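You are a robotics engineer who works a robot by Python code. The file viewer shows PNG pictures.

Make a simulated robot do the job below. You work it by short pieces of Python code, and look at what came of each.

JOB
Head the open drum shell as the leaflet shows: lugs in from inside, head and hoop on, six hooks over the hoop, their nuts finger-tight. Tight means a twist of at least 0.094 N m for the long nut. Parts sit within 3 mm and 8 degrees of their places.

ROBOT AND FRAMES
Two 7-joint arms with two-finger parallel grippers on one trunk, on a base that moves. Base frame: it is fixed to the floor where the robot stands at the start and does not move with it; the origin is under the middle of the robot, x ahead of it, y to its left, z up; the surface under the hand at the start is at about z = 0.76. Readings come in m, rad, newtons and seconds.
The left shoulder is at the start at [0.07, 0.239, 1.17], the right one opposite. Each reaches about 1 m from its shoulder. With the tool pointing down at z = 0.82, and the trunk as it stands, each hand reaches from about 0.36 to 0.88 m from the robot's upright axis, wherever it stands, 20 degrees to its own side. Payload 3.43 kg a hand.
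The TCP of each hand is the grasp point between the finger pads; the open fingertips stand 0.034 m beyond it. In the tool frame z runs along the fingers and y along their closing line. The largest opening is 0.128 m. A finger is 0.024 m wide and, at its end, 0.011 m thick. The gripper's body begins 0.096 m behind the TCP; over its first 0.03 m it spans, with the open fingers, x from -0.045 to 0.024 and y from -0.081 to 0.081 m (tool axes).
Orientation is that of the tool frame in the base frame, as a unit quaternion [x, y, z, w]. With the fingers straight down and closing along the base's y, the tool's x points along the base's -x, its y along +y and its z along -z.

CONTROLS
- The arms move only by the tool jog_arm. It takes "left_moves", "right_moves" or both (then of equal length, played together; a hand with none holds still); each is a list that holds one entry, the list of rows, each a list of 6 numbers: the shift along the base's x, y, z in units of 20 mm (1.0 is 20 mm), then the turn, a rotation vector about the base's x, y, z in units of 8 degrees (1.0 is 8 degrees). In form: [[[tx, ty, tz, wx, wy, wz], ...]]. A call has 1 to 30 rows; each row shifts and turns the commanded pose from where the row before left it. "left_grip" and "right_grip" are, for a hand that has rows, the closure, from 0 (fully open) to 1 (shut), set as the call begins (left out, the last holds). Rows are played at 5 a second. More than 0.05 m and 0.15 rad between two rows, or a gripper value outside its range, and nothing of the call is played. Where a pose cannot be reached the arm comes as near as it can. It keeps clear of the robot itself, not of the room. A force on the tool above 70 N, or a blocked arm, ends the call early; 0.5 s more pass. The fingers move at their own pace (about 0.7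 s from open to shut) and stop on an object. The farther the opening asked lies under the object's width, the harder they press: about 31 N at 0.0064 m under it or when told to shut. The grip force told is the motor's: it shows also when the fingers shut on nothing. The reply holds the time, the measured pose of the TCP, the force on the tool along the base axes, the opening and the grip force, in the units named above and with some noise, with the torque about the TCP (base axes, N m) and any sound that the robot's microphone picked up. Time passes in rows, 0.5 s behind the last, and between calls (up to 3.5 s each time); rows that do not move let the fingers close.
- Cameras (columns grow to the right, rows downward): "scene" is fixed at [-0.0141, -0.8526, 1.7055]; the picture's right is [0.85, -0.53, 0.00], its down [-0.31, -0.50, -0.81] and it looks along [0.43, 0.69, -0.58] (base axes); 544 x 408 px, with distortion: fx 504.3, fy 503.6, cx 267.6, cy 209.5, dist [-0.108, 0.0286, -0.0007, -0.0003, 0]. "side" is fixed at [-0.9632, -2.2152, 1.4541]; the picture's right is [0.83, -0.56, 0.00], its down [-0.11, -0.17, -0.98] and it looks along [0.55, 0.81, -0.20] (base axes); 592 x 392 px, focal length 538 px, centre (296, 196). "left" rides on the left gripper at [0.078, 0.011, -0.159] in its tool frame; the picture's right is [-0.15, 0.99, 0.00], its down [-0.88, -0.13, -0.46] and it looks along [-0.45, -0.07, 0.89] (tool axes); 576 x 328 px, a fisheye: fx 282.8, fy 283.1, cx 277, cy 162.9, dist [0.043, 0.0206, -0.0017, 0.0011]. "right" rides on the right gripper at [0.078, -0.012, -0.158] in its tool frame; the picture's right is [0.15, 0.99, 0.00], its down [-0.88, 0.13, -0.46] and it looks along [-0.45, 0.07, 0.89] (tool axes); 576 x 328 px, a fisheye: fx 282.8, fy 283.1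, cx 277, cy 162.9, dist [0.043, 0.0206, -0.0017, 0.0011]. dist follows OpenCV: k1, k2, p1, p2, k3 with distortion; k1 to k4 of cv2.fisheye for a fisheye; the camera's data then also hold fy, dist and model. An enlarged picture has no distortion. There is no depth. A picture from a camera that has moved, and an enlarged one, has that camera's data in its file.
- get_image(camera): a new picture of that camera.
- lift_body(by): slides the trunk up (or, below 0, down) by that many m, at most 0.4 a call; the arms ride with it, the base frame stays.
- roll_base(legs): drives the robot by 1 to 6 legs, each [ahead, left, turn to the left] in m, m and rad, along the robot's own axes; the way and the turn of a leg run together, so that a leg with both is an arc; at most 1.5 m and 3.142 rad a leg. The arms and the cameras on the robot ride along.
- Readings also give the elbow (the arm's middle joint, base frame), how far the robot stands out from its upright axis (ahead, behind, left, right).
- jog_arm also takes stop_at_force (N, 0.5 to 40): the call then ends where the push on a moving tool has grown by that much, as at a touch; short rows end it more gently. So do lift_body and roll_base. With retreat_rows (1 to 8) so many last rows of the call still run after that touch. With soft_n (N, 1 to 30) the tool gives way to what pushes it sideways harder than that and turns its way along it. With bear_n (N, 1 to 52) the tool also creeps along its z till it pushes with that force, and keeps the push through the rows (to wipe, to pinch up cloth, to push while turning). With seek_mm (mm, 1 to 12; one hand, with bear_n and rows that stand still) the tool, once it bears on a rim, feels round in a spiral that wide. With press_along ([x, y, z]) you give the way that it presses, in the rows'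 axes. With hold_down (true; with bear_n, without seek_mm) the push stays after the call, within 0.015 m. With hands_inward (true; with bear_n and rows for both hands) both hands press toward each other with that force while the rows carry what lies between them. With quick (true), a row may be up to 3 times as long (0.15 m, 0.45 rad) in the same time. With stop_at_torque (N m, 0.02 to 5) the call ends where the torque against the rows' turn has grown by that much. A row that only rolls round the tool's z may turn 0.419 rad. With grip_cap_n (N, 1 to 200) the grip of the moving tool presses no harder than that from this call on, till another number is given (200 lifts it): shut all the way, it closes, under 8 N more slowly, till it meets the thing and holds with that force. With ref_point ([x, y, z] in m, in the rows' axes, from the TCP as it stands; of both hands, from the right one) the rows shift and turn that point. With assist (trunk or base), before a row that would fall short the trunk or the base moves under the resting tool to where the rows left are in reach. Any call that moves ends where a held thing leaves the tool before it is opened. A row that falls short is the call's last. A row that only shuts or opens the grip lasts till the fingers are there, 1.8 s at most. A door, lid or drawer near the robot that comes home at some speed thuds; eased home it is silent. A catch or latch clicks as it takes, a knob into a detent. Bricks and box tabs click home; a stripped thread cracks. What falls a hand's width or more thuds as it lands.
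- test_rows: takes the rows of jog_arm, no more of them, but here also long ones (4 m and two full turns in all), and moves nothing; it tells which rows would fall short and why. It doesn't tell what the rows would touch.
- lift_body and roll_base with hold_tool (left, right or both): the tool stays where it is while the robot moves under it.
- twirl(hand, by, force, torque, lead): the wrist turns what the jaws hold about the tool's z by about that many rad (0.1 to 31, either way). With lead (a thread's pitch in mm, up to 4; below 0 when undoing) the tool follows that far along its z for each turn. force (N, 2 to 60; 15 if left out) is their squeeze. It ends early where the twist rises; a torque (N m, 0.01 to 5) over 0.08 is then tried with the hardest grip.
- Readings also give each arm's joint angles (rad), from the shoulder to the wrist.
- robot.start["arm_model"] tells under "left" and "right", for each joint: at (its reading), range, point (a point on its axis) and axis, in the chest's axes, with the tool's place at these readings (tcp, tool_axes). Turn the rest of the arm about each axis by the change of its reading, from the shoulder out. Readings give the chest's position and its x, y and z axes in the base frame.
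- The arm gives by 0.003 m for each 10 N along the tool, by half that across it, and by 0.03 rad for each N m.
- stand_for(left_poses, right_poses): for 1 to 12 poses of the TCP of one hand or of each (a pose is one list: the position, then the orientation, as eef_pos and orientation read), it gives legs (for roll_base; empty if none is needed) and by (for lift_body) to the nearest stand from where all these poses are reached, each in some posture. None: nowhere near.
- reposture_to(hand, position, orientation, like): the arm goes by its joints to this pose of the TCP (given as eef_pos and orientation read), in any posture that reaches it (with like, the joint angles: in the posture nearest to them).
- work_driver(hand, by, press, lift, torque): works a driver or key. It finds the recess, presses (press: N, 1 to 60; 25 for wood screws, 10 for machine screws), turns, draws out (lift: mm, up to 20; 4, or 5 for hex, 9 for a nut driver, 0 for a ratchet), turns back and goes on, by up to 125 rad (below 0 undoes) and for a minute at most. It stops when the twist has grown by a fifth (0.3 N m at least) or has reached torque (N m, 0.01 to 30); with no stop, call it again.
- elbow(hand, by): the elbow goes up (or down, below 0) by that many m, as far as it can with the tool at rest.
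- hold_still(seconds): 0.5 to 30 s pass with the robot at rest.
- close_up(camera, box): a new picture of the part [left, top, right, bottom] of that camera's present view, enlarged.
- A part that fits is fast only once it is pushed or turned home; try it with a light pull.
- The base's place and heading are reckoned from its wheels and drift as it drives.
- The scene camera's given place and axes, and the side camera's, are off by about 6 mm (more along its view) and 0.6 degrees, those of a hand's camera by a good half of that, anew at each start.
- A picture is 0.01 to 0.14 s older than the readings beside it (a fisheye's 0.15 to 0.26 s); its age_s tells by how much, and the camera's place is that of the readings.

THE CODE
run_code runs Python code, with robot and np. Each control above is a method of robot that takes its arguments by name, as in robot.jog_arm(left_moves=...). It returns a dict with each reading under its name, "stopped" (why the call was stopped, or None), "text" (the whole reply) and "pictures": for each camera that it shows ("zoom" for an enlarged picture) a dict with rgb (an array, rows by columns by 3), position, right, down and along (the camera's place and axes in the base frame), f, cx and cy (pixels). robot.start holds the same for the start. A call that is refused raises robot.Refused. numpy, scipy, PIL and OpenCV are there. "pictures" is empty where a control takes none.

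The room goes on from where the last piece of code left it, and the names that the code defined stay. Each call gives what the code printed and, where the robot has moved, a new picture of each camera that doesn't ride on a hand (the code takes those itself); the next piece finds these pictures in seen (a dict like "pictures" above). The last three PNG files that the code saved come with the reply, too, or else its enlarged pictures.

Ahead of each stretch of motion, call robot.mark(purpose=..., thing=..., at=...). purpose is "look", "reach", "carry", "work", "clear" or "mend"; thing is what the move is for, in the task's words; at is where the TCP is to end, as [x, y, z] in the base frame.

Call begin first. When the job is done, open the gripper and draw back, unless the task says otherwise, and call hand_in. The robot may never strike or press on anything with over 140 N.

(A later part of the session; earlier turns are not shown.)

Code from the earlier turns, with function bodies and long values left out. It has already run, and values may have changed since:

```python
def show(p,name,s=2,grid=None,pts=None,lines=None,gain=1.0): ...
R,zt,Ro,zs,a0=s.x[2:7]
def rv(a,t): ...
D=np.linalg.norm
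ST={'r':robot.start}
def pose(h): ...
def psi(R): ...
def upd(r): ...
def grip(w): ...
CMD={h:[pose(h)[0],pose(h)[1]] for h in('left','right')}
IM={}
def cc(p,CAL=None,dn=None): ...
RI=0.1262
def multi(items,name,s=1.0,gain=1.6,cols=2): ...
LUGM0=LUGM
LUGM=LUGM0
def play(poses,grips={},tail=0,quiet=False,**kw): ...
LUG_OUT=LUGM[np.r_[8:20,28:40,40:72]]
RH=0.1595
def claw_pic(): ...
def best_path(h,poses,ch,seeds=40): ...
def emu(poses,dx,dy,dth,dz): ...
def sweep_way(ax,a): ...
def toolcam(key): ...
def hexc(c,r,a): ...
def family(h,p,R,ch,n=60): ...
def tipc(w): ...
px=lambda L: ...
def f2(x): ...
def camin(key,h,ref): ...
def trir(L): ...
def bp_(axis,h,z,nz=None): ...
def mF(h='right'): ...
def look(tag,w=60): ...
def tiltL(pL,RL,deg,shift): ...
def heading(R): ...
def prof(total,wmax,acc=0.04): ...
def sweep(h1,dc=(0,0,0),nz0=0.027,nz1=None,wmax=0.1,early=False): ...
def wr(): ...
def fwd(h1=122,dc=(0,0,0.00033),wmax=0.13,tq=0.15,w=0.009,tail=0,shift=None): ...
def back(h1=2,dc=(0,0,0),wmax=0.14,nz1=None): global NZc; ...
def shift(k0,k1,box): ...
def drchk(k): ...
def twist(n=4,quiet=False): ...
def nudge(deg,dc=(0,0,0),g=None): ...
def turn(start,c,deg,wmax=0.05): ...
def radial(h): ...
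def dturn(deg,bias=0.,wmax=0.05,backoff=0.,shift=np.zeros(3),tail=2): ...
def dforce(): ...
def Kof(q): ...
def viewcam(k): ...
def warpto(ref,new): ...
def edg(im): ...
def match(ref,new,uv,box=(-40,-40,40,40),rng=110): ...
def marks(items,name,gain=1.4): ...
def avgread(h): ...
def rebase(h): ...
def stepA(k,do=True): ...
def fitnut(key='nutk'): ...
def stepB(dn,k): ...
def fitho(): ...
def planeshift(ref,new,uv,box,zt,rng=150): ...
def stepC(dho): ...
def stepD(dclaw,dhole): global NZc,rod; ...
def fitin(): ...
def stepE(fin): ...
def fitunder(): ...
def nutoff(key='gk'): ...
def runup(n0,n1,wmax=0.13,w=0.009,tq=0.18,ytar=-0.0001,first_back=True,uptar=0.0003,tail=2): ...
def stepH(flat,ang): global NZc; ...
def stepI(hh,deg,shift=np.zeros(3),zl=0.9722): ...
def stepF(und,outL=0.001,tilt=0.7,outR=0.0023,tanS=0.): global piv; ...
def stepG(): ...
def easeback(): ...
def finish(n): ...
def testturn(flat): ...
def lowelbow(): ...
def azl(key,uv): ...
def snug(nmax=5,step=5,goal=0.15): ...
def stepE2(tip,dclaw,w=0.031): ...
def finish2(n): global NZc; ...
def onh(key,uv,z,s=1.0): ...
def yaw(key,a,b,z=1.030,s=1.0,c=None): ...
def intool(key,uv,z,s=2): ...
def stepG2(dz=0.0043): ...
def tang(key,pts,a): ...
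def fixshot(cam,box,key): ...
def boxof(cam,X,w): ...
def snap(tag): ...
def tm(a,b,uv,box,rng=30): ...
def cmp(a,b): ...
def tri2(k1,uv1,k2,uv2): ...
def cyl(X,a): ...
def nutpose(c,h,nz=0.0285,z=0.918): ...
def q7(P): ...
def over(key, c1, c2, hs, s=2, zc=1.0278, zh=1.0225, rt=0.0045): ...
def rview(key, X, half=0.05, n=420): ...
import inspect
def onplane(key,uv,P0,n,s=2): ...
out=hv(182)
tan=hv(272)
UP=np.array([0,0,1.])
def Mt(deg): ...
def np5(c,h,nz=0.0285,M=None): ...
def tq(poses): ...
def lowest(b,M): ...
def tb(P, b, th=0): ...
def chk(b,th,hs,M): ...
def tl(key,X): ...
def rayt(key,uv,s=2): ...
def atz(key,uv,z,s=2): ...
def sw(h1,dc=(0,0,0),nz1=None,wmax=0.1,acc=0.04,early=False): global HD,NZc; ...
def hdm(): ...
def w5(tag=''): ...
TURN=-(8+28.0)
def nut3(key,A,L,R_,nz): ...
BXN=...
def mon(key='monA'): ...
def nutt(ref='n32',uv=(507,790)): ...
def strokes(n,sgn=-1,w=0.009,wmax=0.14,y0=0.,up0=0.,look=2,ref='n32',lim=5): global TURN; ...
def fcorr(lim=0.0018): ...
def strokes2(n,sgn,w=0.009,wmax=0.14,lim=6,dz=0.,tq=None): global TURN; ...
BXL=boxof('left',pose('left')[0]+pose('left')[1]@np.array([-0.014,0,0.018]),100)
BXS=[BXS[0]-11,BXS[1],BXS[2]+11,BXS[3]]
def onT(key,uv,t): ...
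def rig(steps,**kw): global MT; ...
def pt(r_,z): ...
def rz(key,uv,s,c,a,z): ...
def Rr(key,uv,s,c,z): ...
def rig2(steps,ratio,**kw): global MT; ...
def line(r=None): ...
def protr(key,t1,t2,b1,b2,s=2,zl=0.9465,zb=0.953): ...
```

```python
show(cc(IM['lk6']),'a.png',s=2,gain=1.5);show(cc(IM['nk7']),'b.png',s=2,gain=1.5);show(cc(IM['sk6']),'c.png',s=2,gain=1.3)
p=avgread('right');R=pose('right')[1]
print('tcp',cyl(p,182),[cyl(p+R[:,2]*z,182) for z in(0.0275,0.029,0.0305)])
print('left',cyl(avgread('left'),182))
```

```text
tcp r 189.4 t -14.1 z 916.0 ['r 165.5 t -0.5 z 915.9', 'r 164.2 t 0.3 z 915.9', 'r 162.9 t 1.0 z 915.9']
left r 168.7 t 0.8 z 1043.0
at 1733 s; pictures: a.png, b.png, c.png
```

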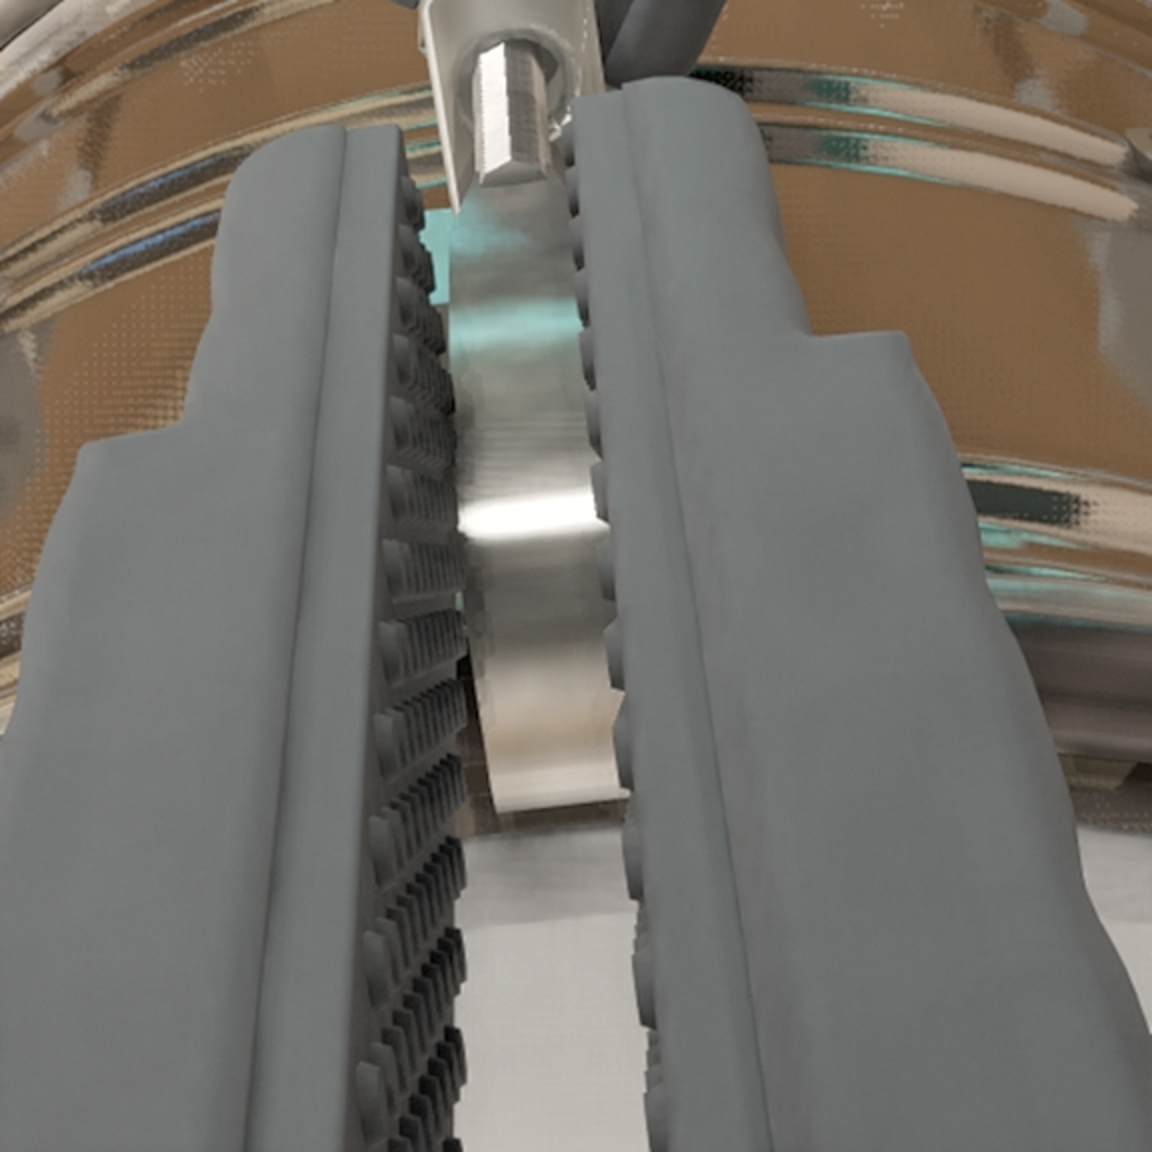

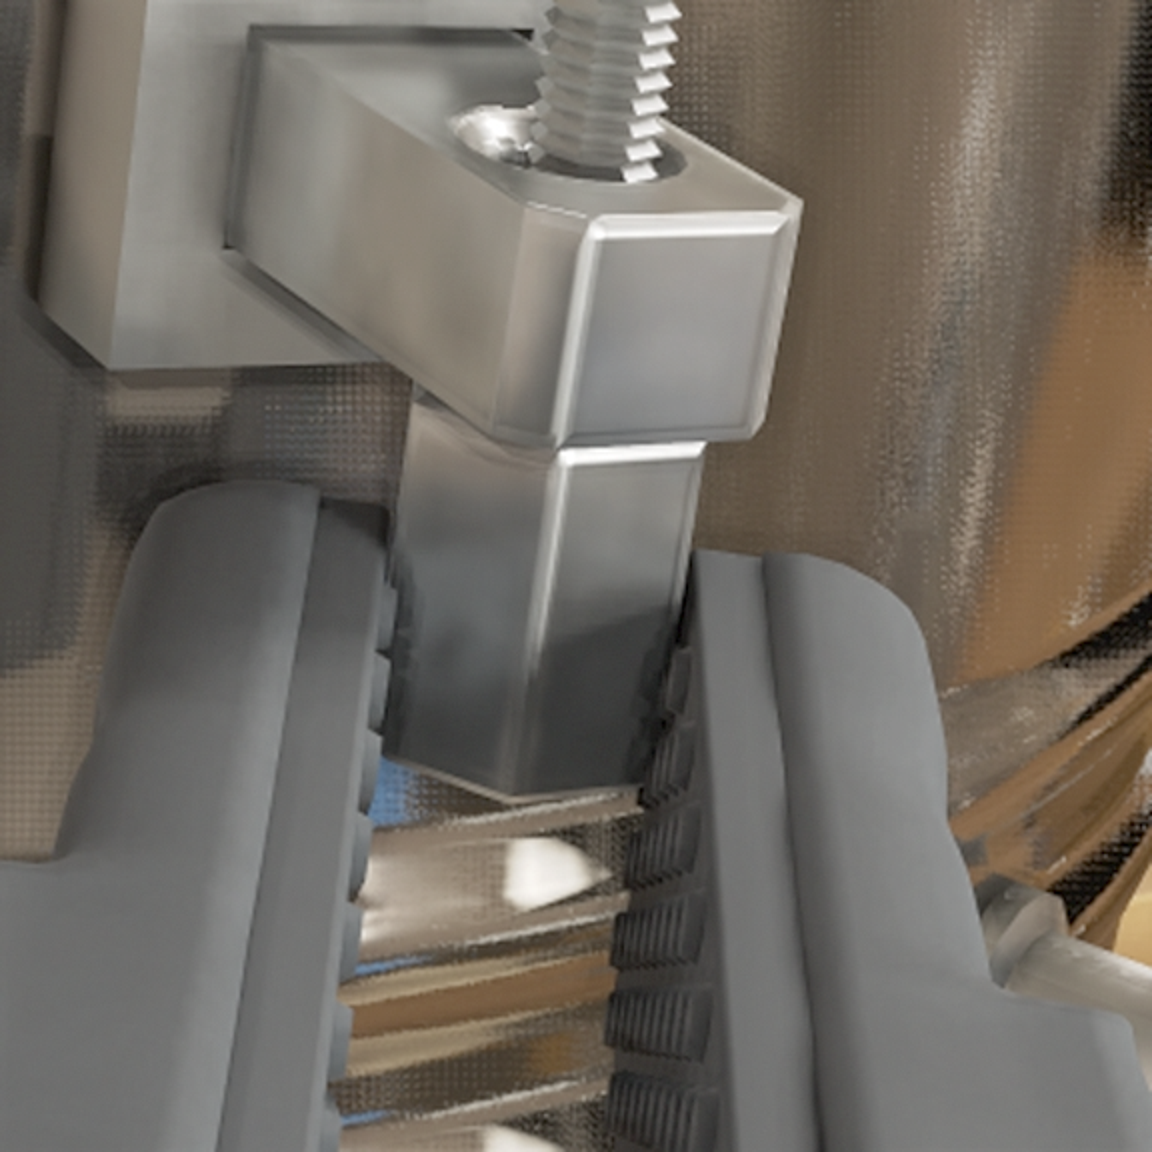

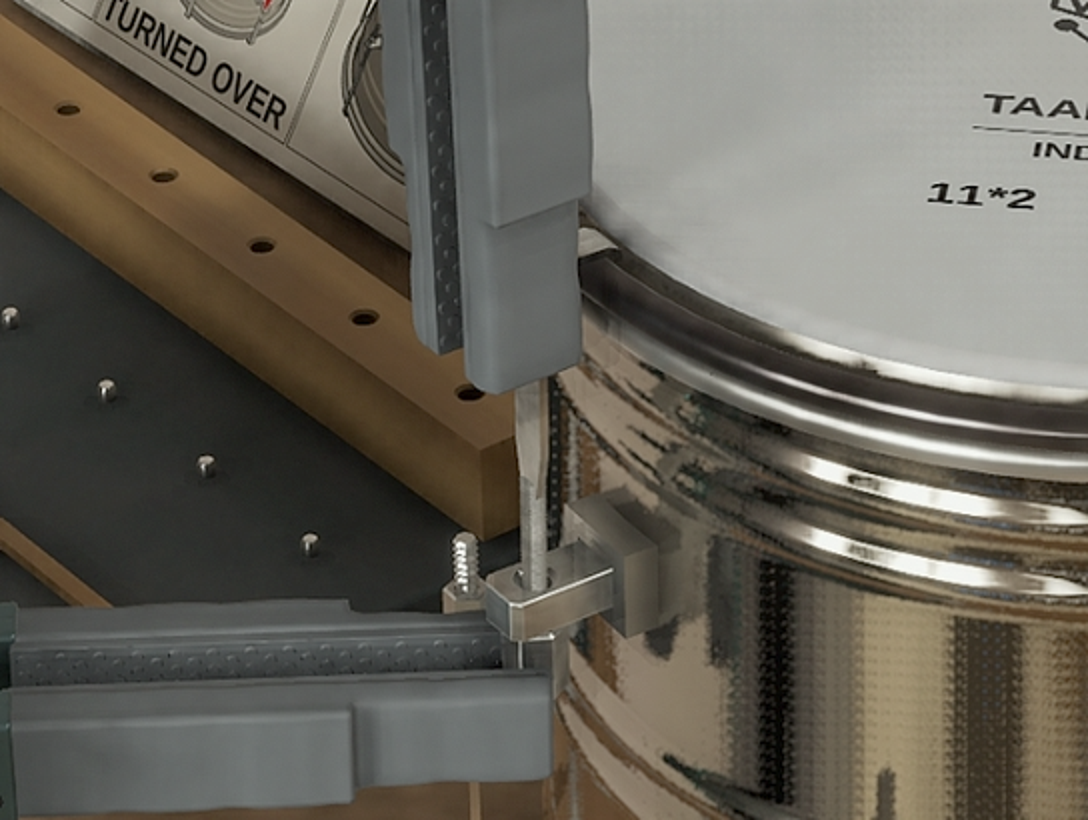

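```python
nut3('nk7',(511,804),(385,756),(645,790),0.031)
pL,RL=CMD['left'];g=pL+RL@np.array([-0.007,0,0.024]);RL2=Mt(-0.8)@RL;PL=(g-RL2@np.array([-0.007,0,0.024]),RL2)
pR,RR=CMD['right'];NZc=0.031;cA=pR+RR[:,2]*NZc-out*0.0014-tan*0.0002+UP*0.0005;NZc=0.0268;MT=np.eye(3);HD=-28.
PR=np5(cA,-28,NZc,MT)
robot.mark(purpose='mend',thing='long nut 5 (tighten it again)',at=[float(v) for v in PR[0]])
play({'left':[PL],'right':[(pR-out*0.0008,RR)]},quiet=True)
play({'right':[tuple(CMD['right']),((CMD['right'][0]+PR[0])/2,RR),PR]},{'right':grip(0.020)},quiet=True,tail=2);w5('regrip');line()
fixshot('right',BXN,'nA');fixshot('scene',BXS,'sk7');fixshot('left',BXL,'lk7')
show(cc(IM['nA']),'b.png',s=2,gain=1.5)
print('scene lug',tm('sk6','sk7',(516,601),(-36,-36,30,34)),'boss',tm('sk6','sk7',(640,560),(-30,-60,34,80)))
multi([cc(IM[k]) for k in('lk6','lk7')],'a.png',s=1.2,gain=1.5,cols=2)
```

```text
nk7 x 2.1 y 0.3 AF 12.08 front y 0.3
regrip t 1735 hd -27.7 Fr o -0.3 t 0.5 z -0.1 Tz -0.00 roll 0.01 pit -0.03| Fl o -1.1 t -0.8 z -0.3 Tl 0.02| w 0.0203 wl 0.0091 err [ 0.7  2.5 -1.1] [-0.1  0.6  0.3] J567 [-1.395, -1.679, -1.969] 
sum out -1.4 tan -0.3 z -0.4 | M -0.010 -> at claw -0.0, at lug -1.3
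scene lug (array([-3.6, -0.5]), 0.87) boss (array([-0.3, -0.5]), 0.85)
at 1735 s; pictures: scene, side, b.png, a.png
```

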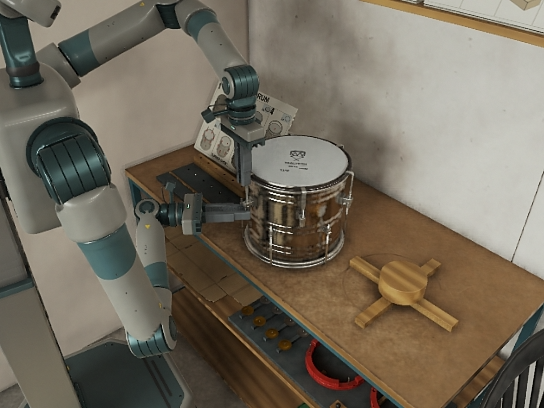

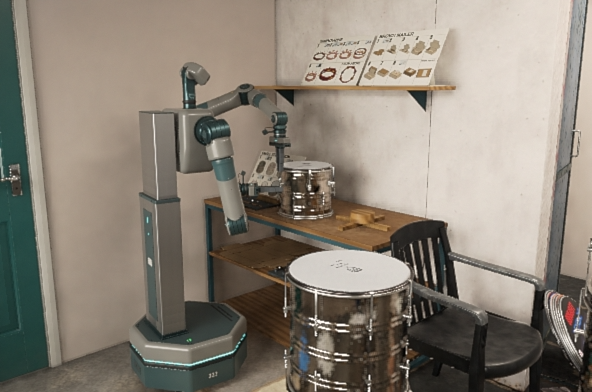

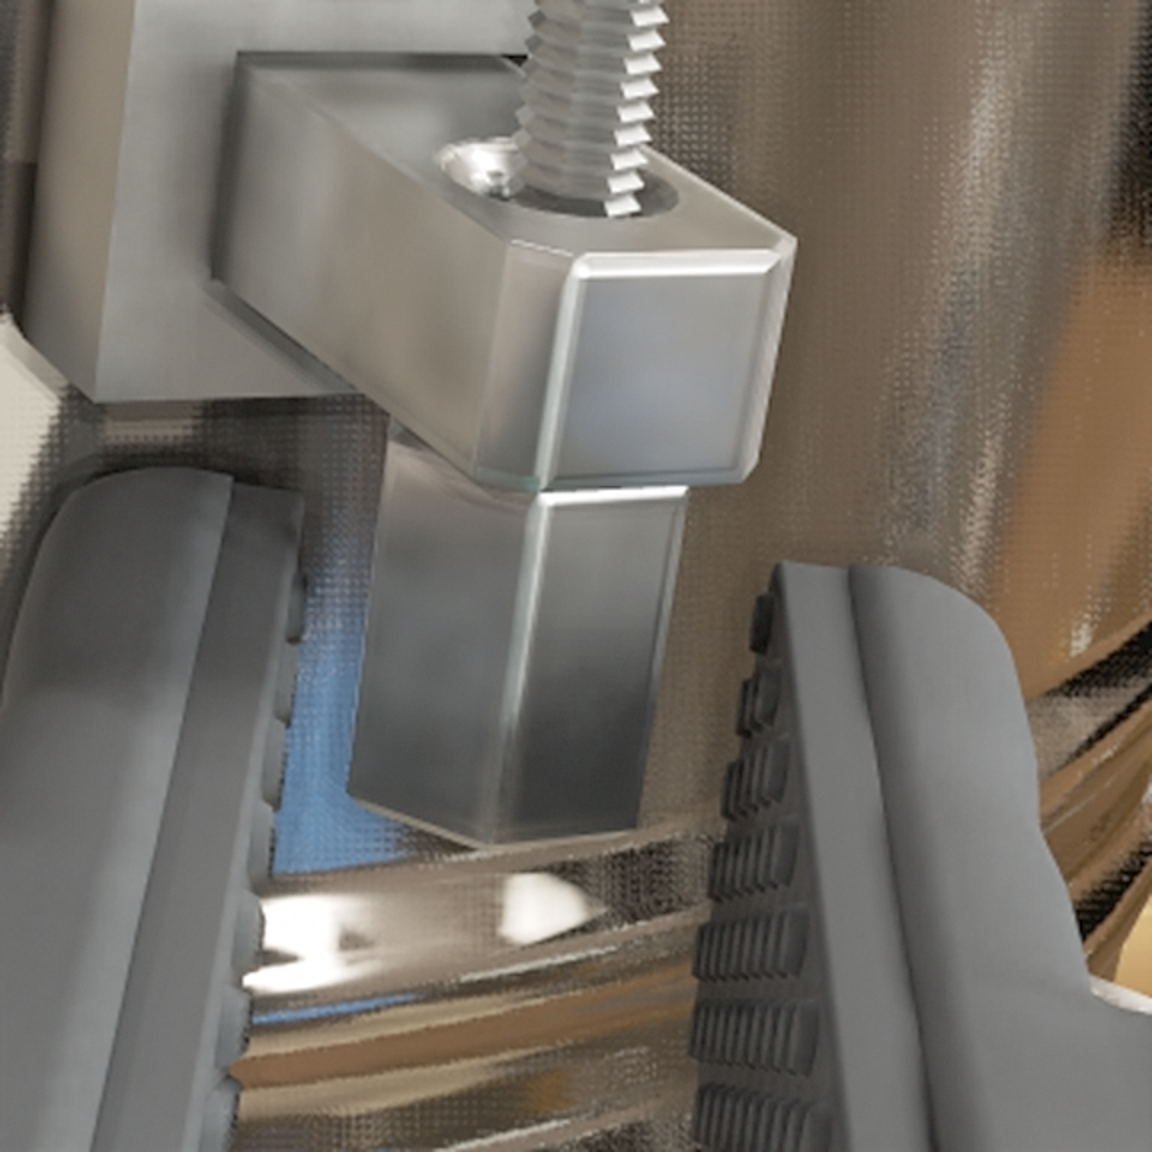

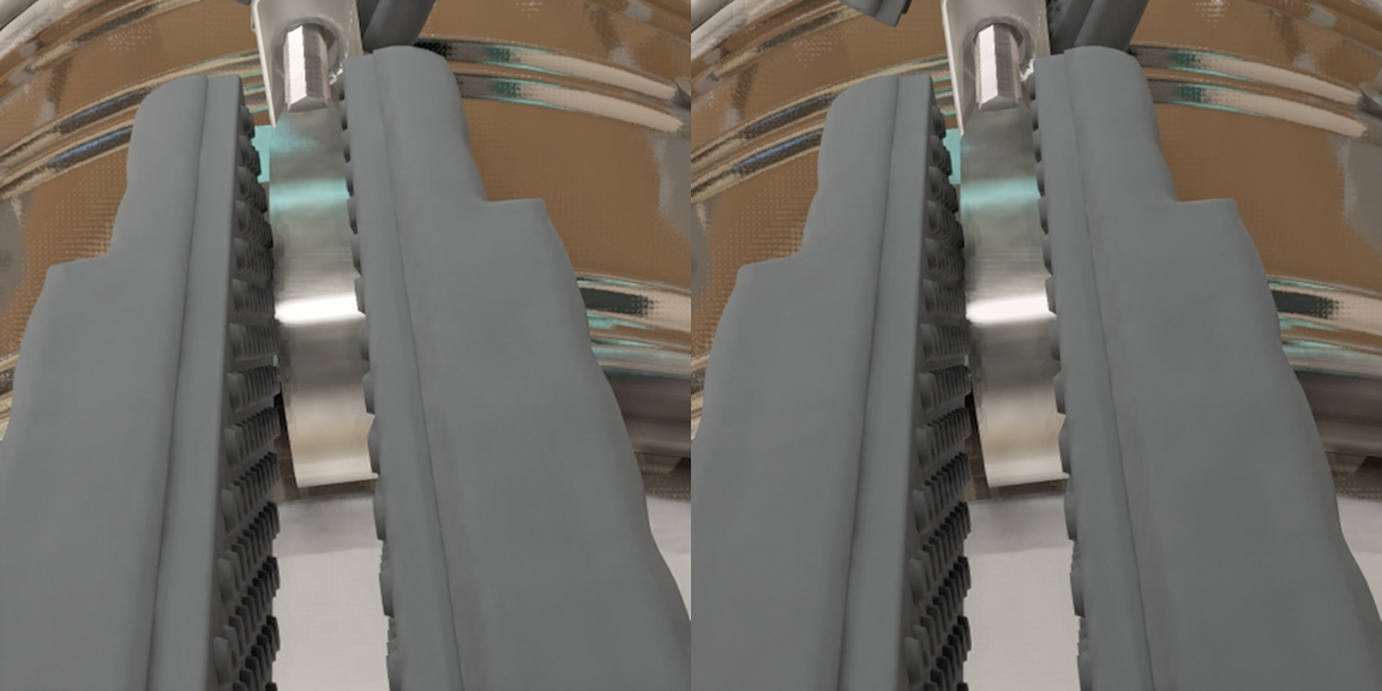

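```python
x_,y_=nut3('nA',(486,849),(348,793),(635,829),NZc)
pR,RR=CMD['right'];cA=pR+RR[:,2]*NZc+RR[:,1]*(y_+0.0003);cB=cA.copy()
pL,RL=CMD['left'];ax=pL+RL@np.array([-0.008,0,0.024]);Q=rv(UP,np.radians(-3.5));PL=(ax+Q@(pL-ax),Q@RL)
play({'left':[((pL+PL[0])/2,rv(UP,np.radians(-1.75))@RL),PL],'right':[np5(cA,-28,NZc,MT)]},quiet=True)
def cnow(): p,R=CMD['right'];return p+R[:,2]*NZc
def lugpos(key='skk'):
    fixshot('scene',BXS,key);a,s=tm('sk7',key,(512,601),(-30,-36,36,34));b_,s2=tm('sk7',key,(640,560),(-30,-60,34,80));return (a-b_).round(1),s
def up_strokes(n,w=0.009,wmax=0.14,lim=6,first=False,rise=0.000133):
    global TURN,cA,cB
    for k in range(n):
        if not(first and k==0):
            r=play({'right':[tuple(CMD['right'])]+sw(-28,dc=cA-cnow(),wmax=wmax,acc=0.06)},{'right':grip(0.020)},quiet=True)
            if r['stopped'] or D(mF())>4: w5('back');return False
        cA=cA+UP*rise;cB[2]=cA[2]
        r=play({'right':[tuple(CMD['right'])]+sw(32,dc=cB-cnow(),wmax=wmax,acc=0.06)},{'right':grip(w)},quiet=True);TURN+=60;w5('%d'%TURN)
        F=mF();T=np.array(r['right_ft_torque'])-np.cross(pose('right')[1][:,2]*NZc,F)
        if r['stopped'] or D(F)>lim or not 0.011<r['right_gripper_width']<0.0134 or T[2]<-0.13: return False
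        e=F*[1,1,0]+out*1.0
        if D(e)>1.3: cB=cB+e*0.00018
    return True
ok=up_strokes(3,first=True);print(ok,mon(),lugpos(),(cB-cA)*1e3)
fixshot('right',BXN,'nB');show(cc(IM['nB']),'b.png',s=1.5,gain=1.5)
fixshot('left',BXL,'lk8');show(cc(IM['lk8']),'a.png',s=1.5,gain=1.5);print(psi(IM['lk8']['R']))
```

```text
nA x 1.6 y -0.7 AF 13.07 front y -0.7
-936 t 1739 hd 32.4 Fr o -1.0 t -3.5 z 3.5 Tz -0.03 roll 0.07 pit -0.02| Fl o 0.5 t 2.3 z -0.3 Tl -0.02| w 0.0124 wl 0.0091 err [ 1.2  2.3 -2.4] [-0.2  0.1  0.4] J567 [-1.121, -0.723, -1.428] 
-876 t 1746 hd 32.1 Fr o -1.2 t -1.8 z 3.8 Tz -0.05 roll 0.03 pit 0.02| Fl o 0.8 t 1.6 z -0.5 Tl 0.02| w 0.0123 wl 0.0091 err [ 2.6  2.6 -0.5] [-0.1  0.2  0.1] J567 [-1.115, -0.726, -1.435] 
-816 t 1752 hd 31.9 Fr o -3.6 t -3.0 z 2.8 Tz -0.01 roll 0.05 pit -0.05| Fl o -0.7 t 1.3 z 0.2 Tl 0.01| w 0.0126 wl 0.0091 err [ 2.   2.9 -2.8] [-0.1  0.1 -0.1] J567 [-1.117, -0.728, -1.435] 
True {'h6': array([1.9, 1. ]), 'h1': array([1.2, 0.8]), 'txt': array([0.9, 0.4])} (array([ 4.1, -0.8]), 0.74) [0.4503 1.4932 0.    ]
-0.13888228667820884
at 1752 s; pictures: scene, side, b.png, a.png
```

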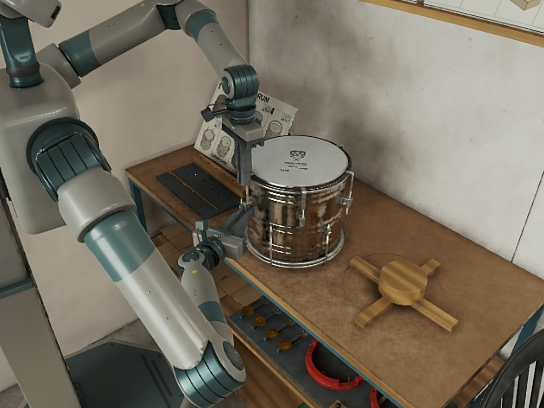

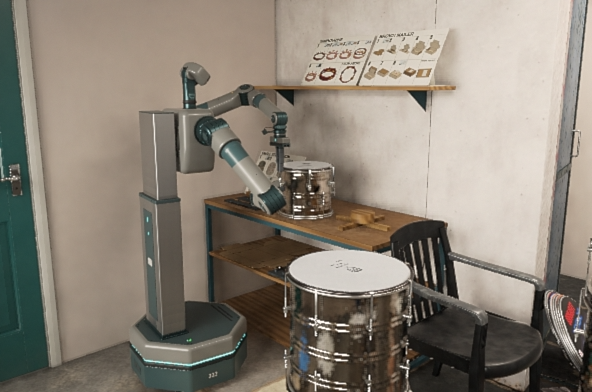

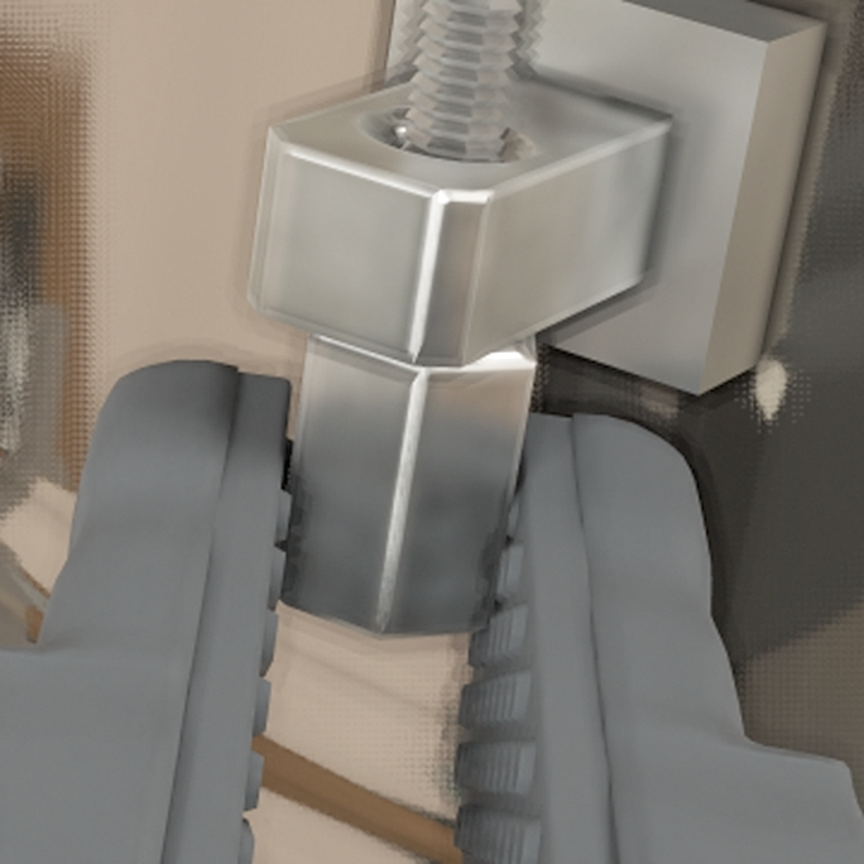

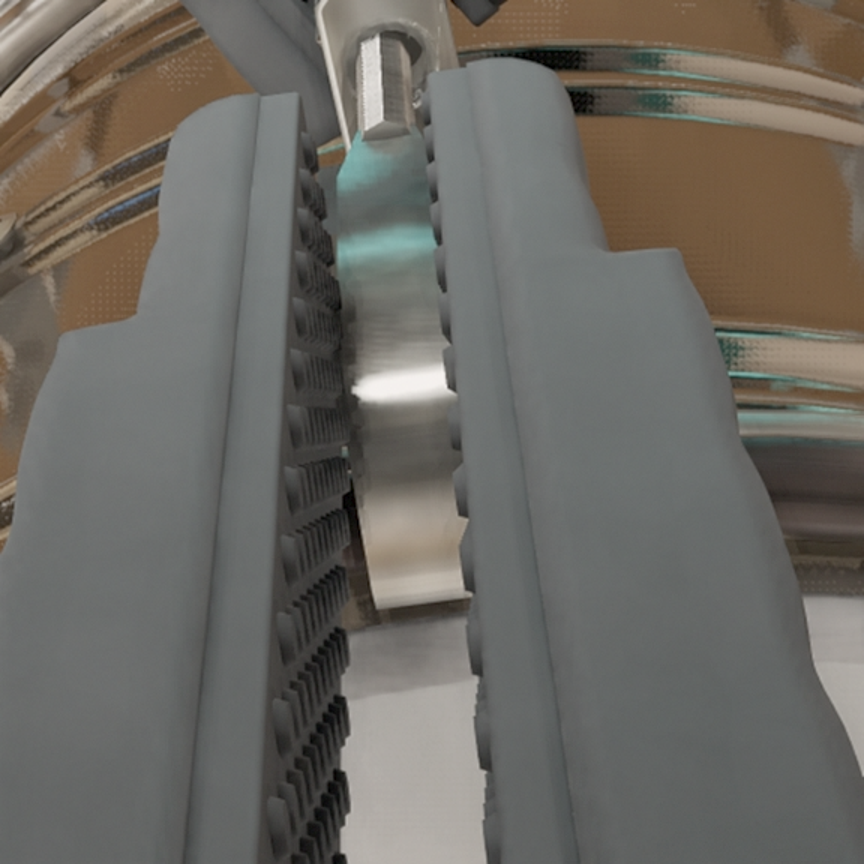

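```python
def up_strokes(n,w=0.009,wmax=0.14,lim=6.5,first=False,rise=0.000133,dzB=0.0005):
    global TURN,cA,cB
    for k in range(n):
        if not(first and k==0):
            r=play({'right':[tuple(CMD['right'])]+sw(-28,dc=cA-cnow(),wmax=wmax,acc=0.06)},{'right':grip(0.020)},quiet=True)
            if r['stopped'] or D(mF())>4: w5('back');return False
        cA=cA+UP*rise;cB[2]=cA[2]+dzB
        r=play({'right':[tuple(CMD['right'])]+sw(32,dc=cB-cnow(),wmax=wmax,acc=0.06)},{'right':grip(w)},quiet=True);TURN+=60;w5('%d'%TURN)
        F=mF();T=np.array(r['right_ft_torque'])-np.cross(pose('right')[1][:,2]*NZc,F)
        if r['stopped'] or D(F)>lim or not 0.011<r['right_gripper_width']<0.0134 or T[2]<-0.13: return False
        e=F*[1,1,0]+out*1.0
        if D(e)>1.3: cB=cB+e*0.00018
    return True
for j in range(3):
    ok=up_strokes(3,rise=0.00011);m=mon();lp=lugpos();print(ok,m,lp,(cB-cA)*1e3)
    if not ok or D(m['h6']-m['txt'])>3 or D(m['h1']-m['txt'])>3 or lp[0][0]>9: break
fixshot('right',BXN,'nB2');fixshot('left',BXL,'lk9')
multi([cc(IM[k]) for k in('nB2','lk9')],'a.png',s=1.3,gain=1.5,cols=2);show(cc(IM['skk']),'c.png',s=2,gain=1.3)
```

```text
-756 t 1759 hd 32.0 Fr o -1.0 t -1.6 z 0.4 Tz -0.00 roll 0.09 pit -0.05| Fl o -0.2 t 1.0 z 0.5 Tl 0.00| w 0.0127 wl 0.0091 err [ 2.3  2.6 -1.3] [-0.2  0.2  0. ] J567 [-1.112, -0.73, -1.438] 
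-696 t 1764 hd 32.1 Fr o 0.1 t -1.5 z -0.2 Tz -0.03 roll -0.01 pit -0.01| Fl o 0.4 t 1.3 z 1.8 Tl -0.02| w 0.0125 wl 0.0091 err [ 1.5  2.  -2.4] [-0.2  0.4  0.1] J567 [-1.107, -0.724, -1.442] 
-636 t 1770 hd 31.8 Fr o -0.4 t 0.1 z 0.4 Tz -0.01 roll 0.06 pit -0.02| Fl o 1.0 t -0.0 z -1.0 Tl 0.02| w 0.0125 wl 0.0091 err [ 0.5  2.9 -2.6] [ 0.   0.5 -0.2] J567 [-1.105, -0.742, -1.44] 
True {'h6': array([2.1, 1.2]), 'h1': array([1.4, 0.8]), 'txt': array([1.1, 0.6])} (array([ 2.1, -4.1]), 0.78) [0.2165 2.0386 0.5   ]
-576 t 1776 hd 32.0 Fr o -0.3 t -0.2 z 0.0 Tz -0.00 roll 0.06 pit -0.06| Fl o -0.6 t 0.5 z -0.7 Tl -0.03| w 0.0125 wl 0.0091 err [ 1.   3.  -1.2] [-0.2  0.2  0. ] J567 [-1.112, -0.735, -1.435] 
-516 t 1782 hd 31.8 Fr o -0.1 t 0.6 z 1.3 Tz 0.01 roll 0.07 pit 0.06| Fl o 1.0 t -0.1 z 0.4 Tl 0.01| w 0.0124 wl 0.0091 err [ 2.   2.3 -2. ] [-0.3  0.4 -0.2] J567 [-1.1, -0.747, -1.443] 
-456 t 1788 hd 32.0 Fr o -2.9 t 0.6 z -0.2 Tz 0.02 roll 0.11 pit -0.08| Fl o 1.5 t -0.3 z -0.7 Tl -0.01| w 0.0125 wl 0.0091 err [ 1.8  3.  -2.8] [-0.2  0.2  0. ] J567 [-1.108, -0.745, -1.436] 
True {'h6': array([2.2, 1.4]), 'h1': array([1.5, 1. ]), 'txt': array([1.2, 0.7])} (array([ 2.6, -6.3]), 0.74) [0.5587 1.9423 0.5   ]
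-396 t 1794 hd 32.1 Fr o -0.5 t 0.0 z -0.1 Tz 0.01 roll 0.13 pit -0.09| Fl o 1.0 t 0.6 z -1.4 Tl 0.01| w 0.0126 wl 0.0091 err [ 2.1  3.6 -2.2] [-0.1  0.2  0.1] J567 [-1.115, -0.74, -1.431] 
-336 t 1800 hd 31.9 Fr o -2.4 t 0.4 z 0.3 Tz -0.04 roll 0.09 pit -0.06| Fl o 0.1 t 0.2 z 0.1 Tl 0.05| w 0.0122 wl 0.0091 err [ 1.3  2.5 -2.4] [-0.2  0.3 -0.1] J567 [-1.115, -0.756, -1.428] 
-276 t 1806 hd 31.8 Fr o 0.9 t 2.0 z -0.2 Tz -0.04 roll -0.01 pit -0.03| Fl o 0.2 t -1.5 z -1.4 Tl -0.01| w 0.0125 wl 0.0091 err [ 1.3  3.2 -2.6] [-0.3  0.6 -0.2] J567 [-1.094, -0.735, -1.456] 
True {'h6': array([2.2, 1.4]), 'h1': array([1.8, 1.1]), 'txt': array([1.2, 0.8])} (array([ 3.9, -9.3]), 0.74) [0.4869 1.5157 0.5   ]
at 1806 s; pictures: scene, side, a.png, c.png
```

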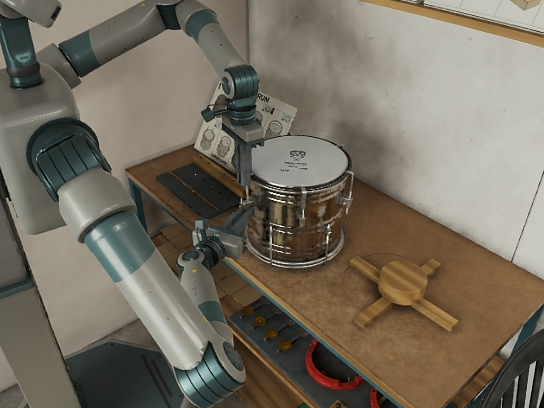

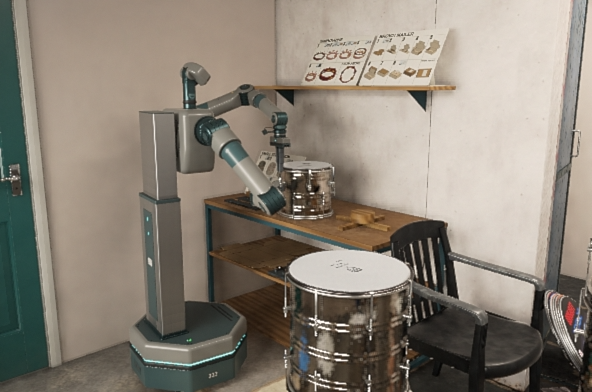

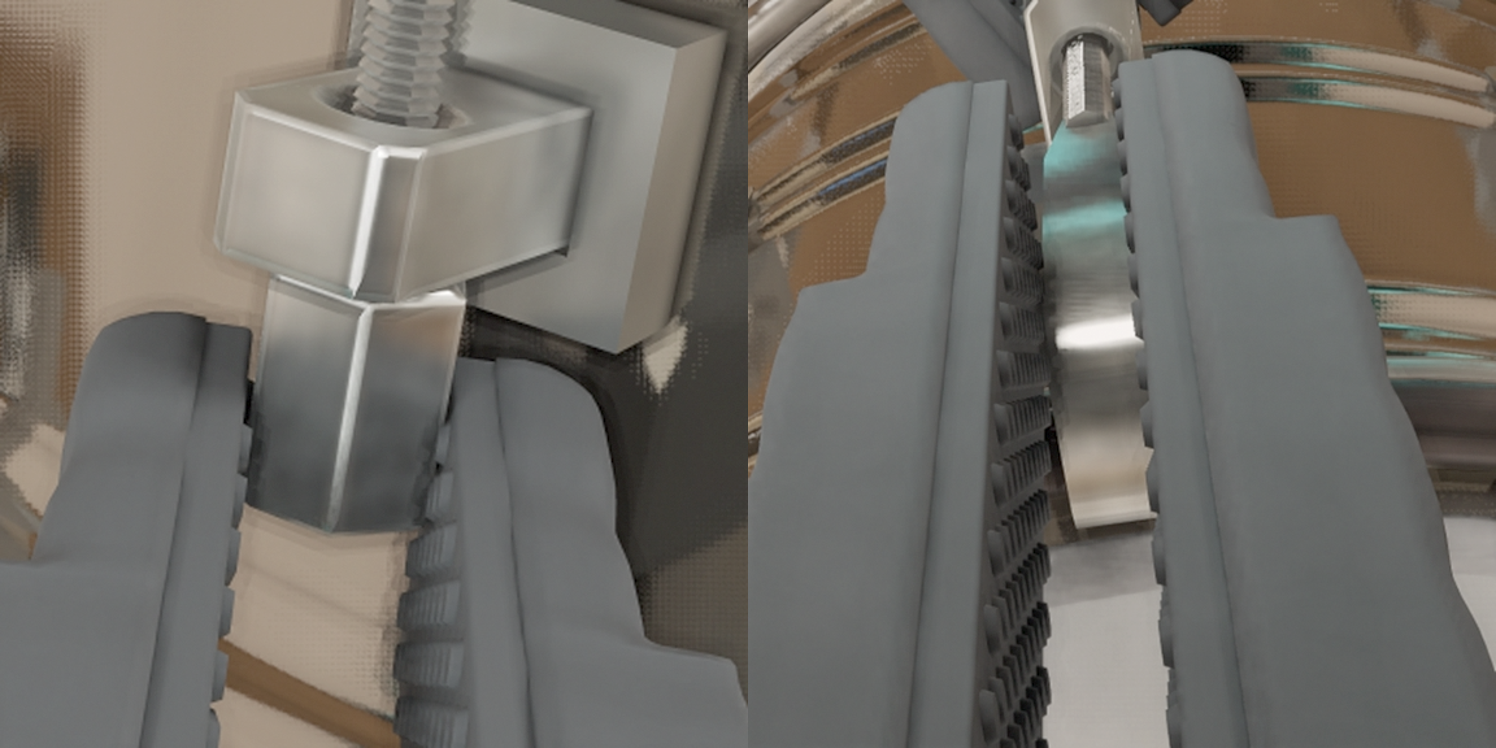

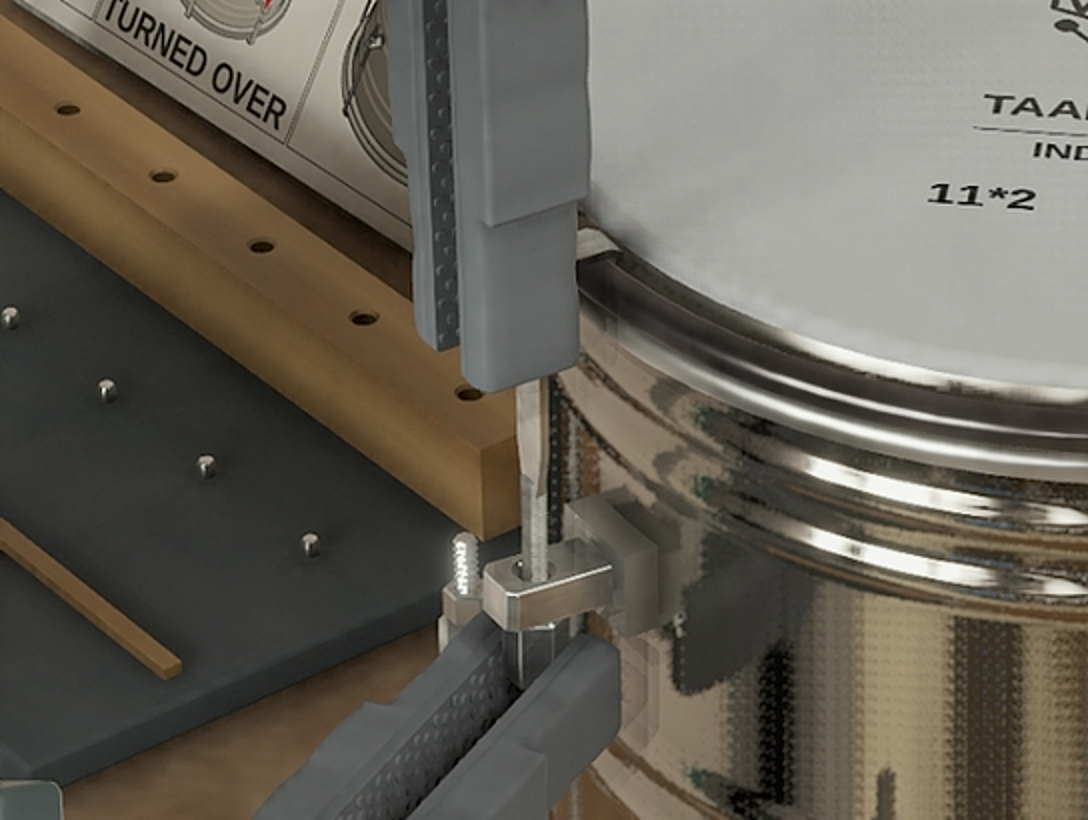

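```python
ok=up_strokes(4,w=0.0,wmax=0.12,rise=0.00003,dzB=0.0004);m=mon();lp=lugpos();print(ok,m,lp,(cB-cA)*1e3)
fixshot('right',BXN,'nB3');fixshot('left',BXL,'lk10')
multi([cc(IM[k]) for k in('nB3','lk10')],'a.png',s=1.3,gain=1.5,cols=2);show(cc(IM['skk']),'c.png',s=2,gain=1.3)
```

```text
-216 t 1812 hd 31.9 Fr o -0.5 t 3.0 z 0.1 Tz -0.00 roll 0.05 pit 0.11| Fl o 0.4 t -1.0 z -2.0 Tl 0.02| w 0.0121 wl 0.0091 err [ 1.9  3.3 -1.5] [-0.2  0.3 -0.1] J567 [-1.101, -0.733, -1.449] 
-156 t 1818 hd 31.9 Fr o -1.8 t 0.9 z 0.5 Tz -0.04 roll -0.02 pit 0.03| Fl o 2.1 t -0.5 z -1.2 Tl 0.06| w 0.0121 wl 0.0091 err [ 1.6  2.  -3.4] [-0.2  0.4 -0.1] J567 [-1.108, -0.731, -1.442] 
-96 t 1825 hd 31.8 Fr o -0.5 t 2.9 z 0.2 Tz -0.08 roll 0.02 pit 0.10| Fl o 1.0 t -0.9 z -0.6 Tl 0.03| w 0.0120 wl 0.0091 err [ 2.   3.1 -1.2] [-0.2  0.4 -0.2] J567 [-1.101, -0.742, -1.447] 
-36 t 1831 hd 31.3 Fr o -0.1 t 1.9 z 0.8 Tz -0.08 roll -0.03 pit -0.03| Fl o 0.3 t -2.2 z -1.6 Tl 0.04| w 0.0122 wl 0.0091 err [ 1.7  3.5 -3. ] [-0.1  0.3 -0.7] J567 [-1.108, -0.756, -1.438] 
True {'h6': array([1.9, 1.6]), 'h1': array([1.6, 1.3]), 'txt': array([1. , 0.9])} (array([  5.4, -10.3]), 0.64) [0.1992 0.0929 0.4   ]
at 1831 s; pictures: scene, side, a.png, c.png
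```

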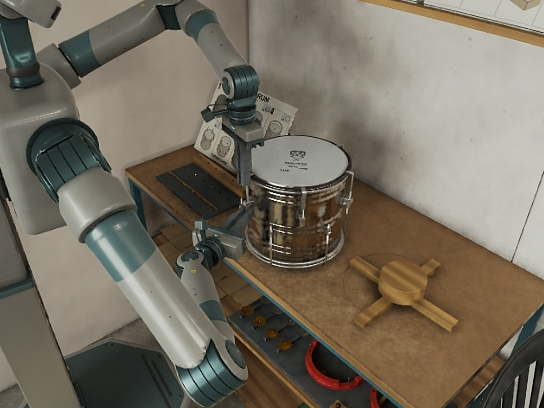

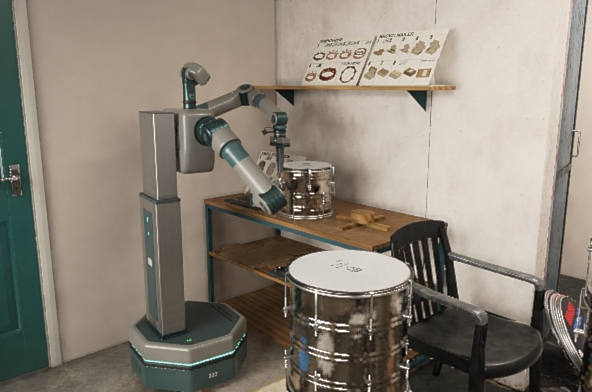

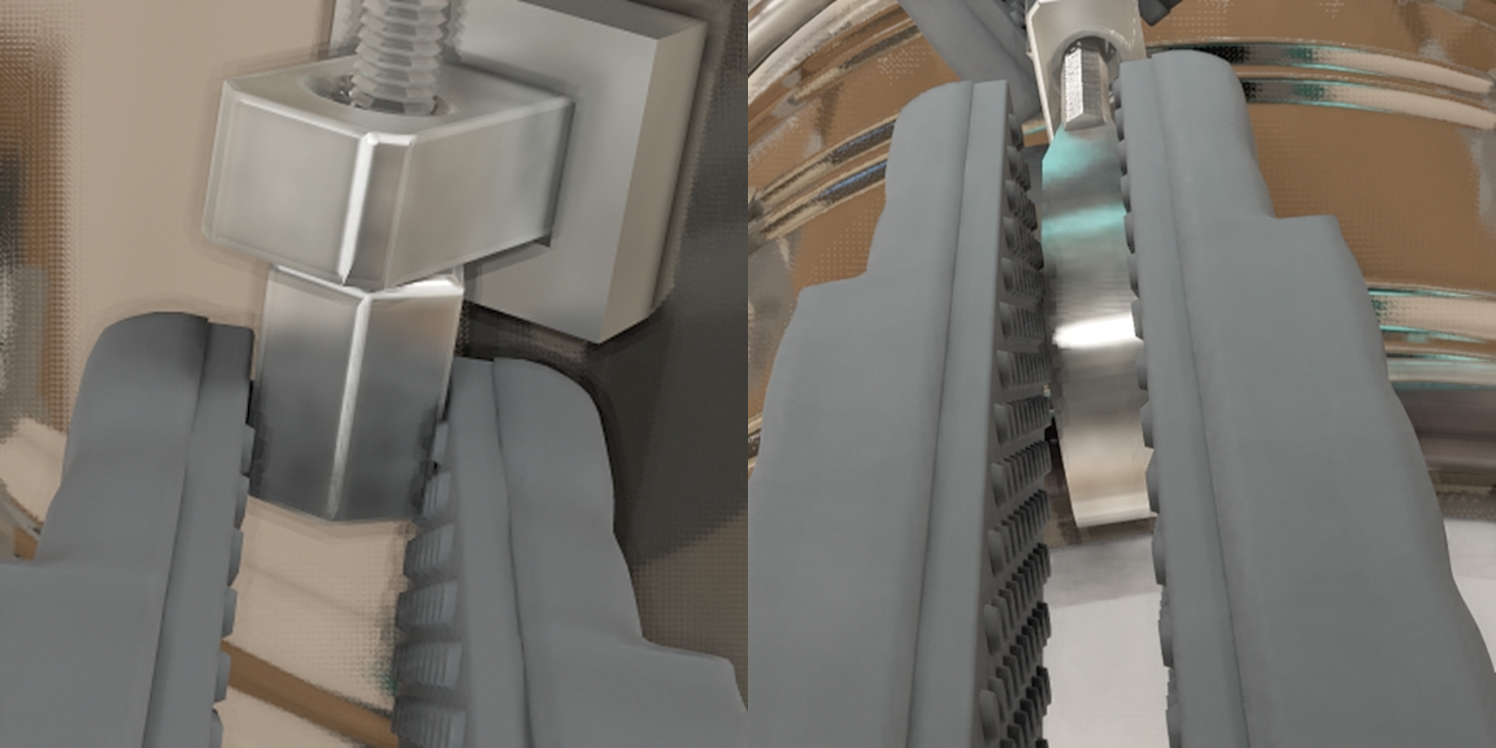

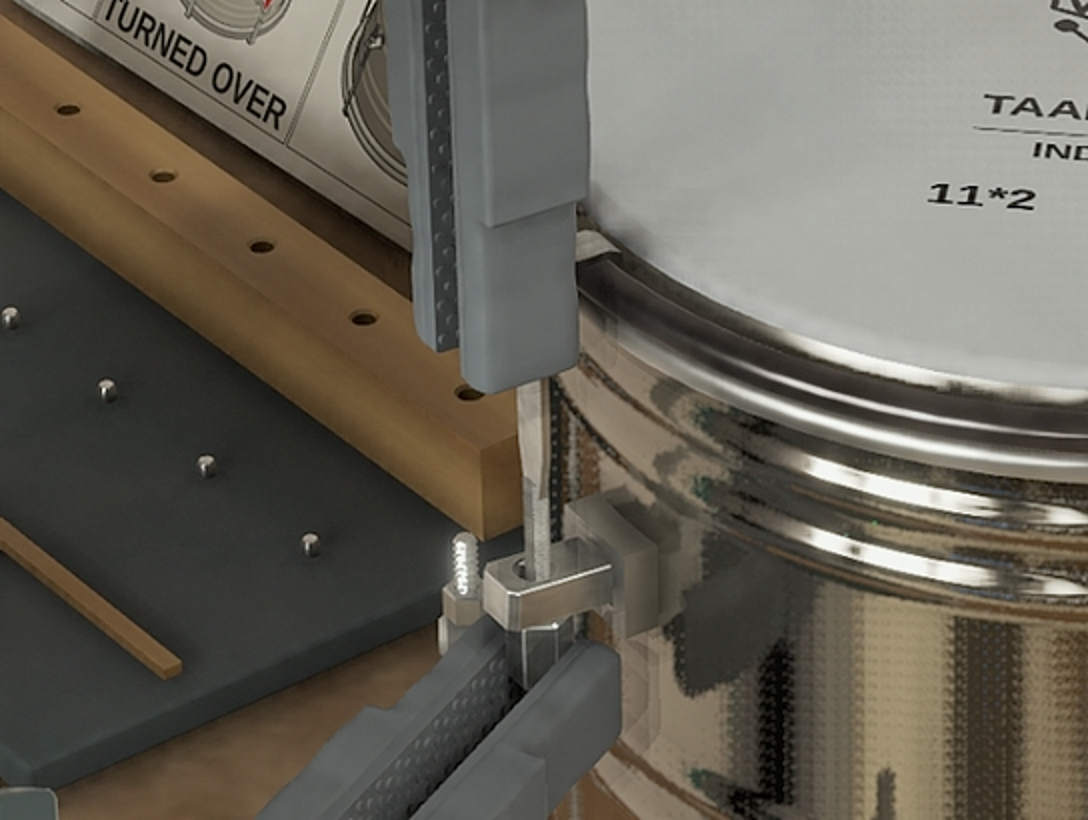

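```python
def tw5(n=2):
    Ts=[ST['r']['right_ft_torque']];Tl=[ST['r']['left_ft_torque']];Fs=[]
    for i in range(n):
        r=upd(robot.hold_still(seconds=0.5));Ts.append(r['right_ft_torque']);Tl.append(r['left_ft_torque']);Fs.append(mF())
    F=np.mean(Fs,0);Tn=np.mean(Ts,0)-np.cross(pose('right')[1][:,2]*NZc,F);Fl=mF('left')
    print('hd %.1f twist %.3f F o %.1f t %.1f z %.1f | left Tz %.3f F o %.1f t %.1f z %.1f w %.4f'%(hdm(),-Tn[2],F@out,F@tan,F[2],np.mean(Tl,0)[2],Fl@out,Fl@tan,Fl[2],r['right_gripper_width']));return -Tn[2]
cA=cA+UP*0.0006-out*0.0003
r=play({'right':[tuple(CMD['right'])]+sw(-28,dc=cA-cnow(),nz1=0.0255,wmax=0.14,acc=0.06)},{'right':grip(0.020)},quiet=True,tail=2);w5('back')
fixshot('right',BXN,'nA2');show(cc(IM['nA2']),'b.png',s=2,gain=1.5)
```

```text
back t 1834 hd -28.0 Fr o -0.4 t -0.1 z 0.1 Tz -0.02 roll 0.01 pit 0.03| Fl o 0.4 t 0.9 z -1.7 Tl -0.08| w 0.0202 wl 0.0091 err [ 1.4  3.3 -3.8] [0.1 0.3 0. ] J567 [-1.388, -1.7, -1.96]
at 1834 s; pictures: scene, side, b.png
```

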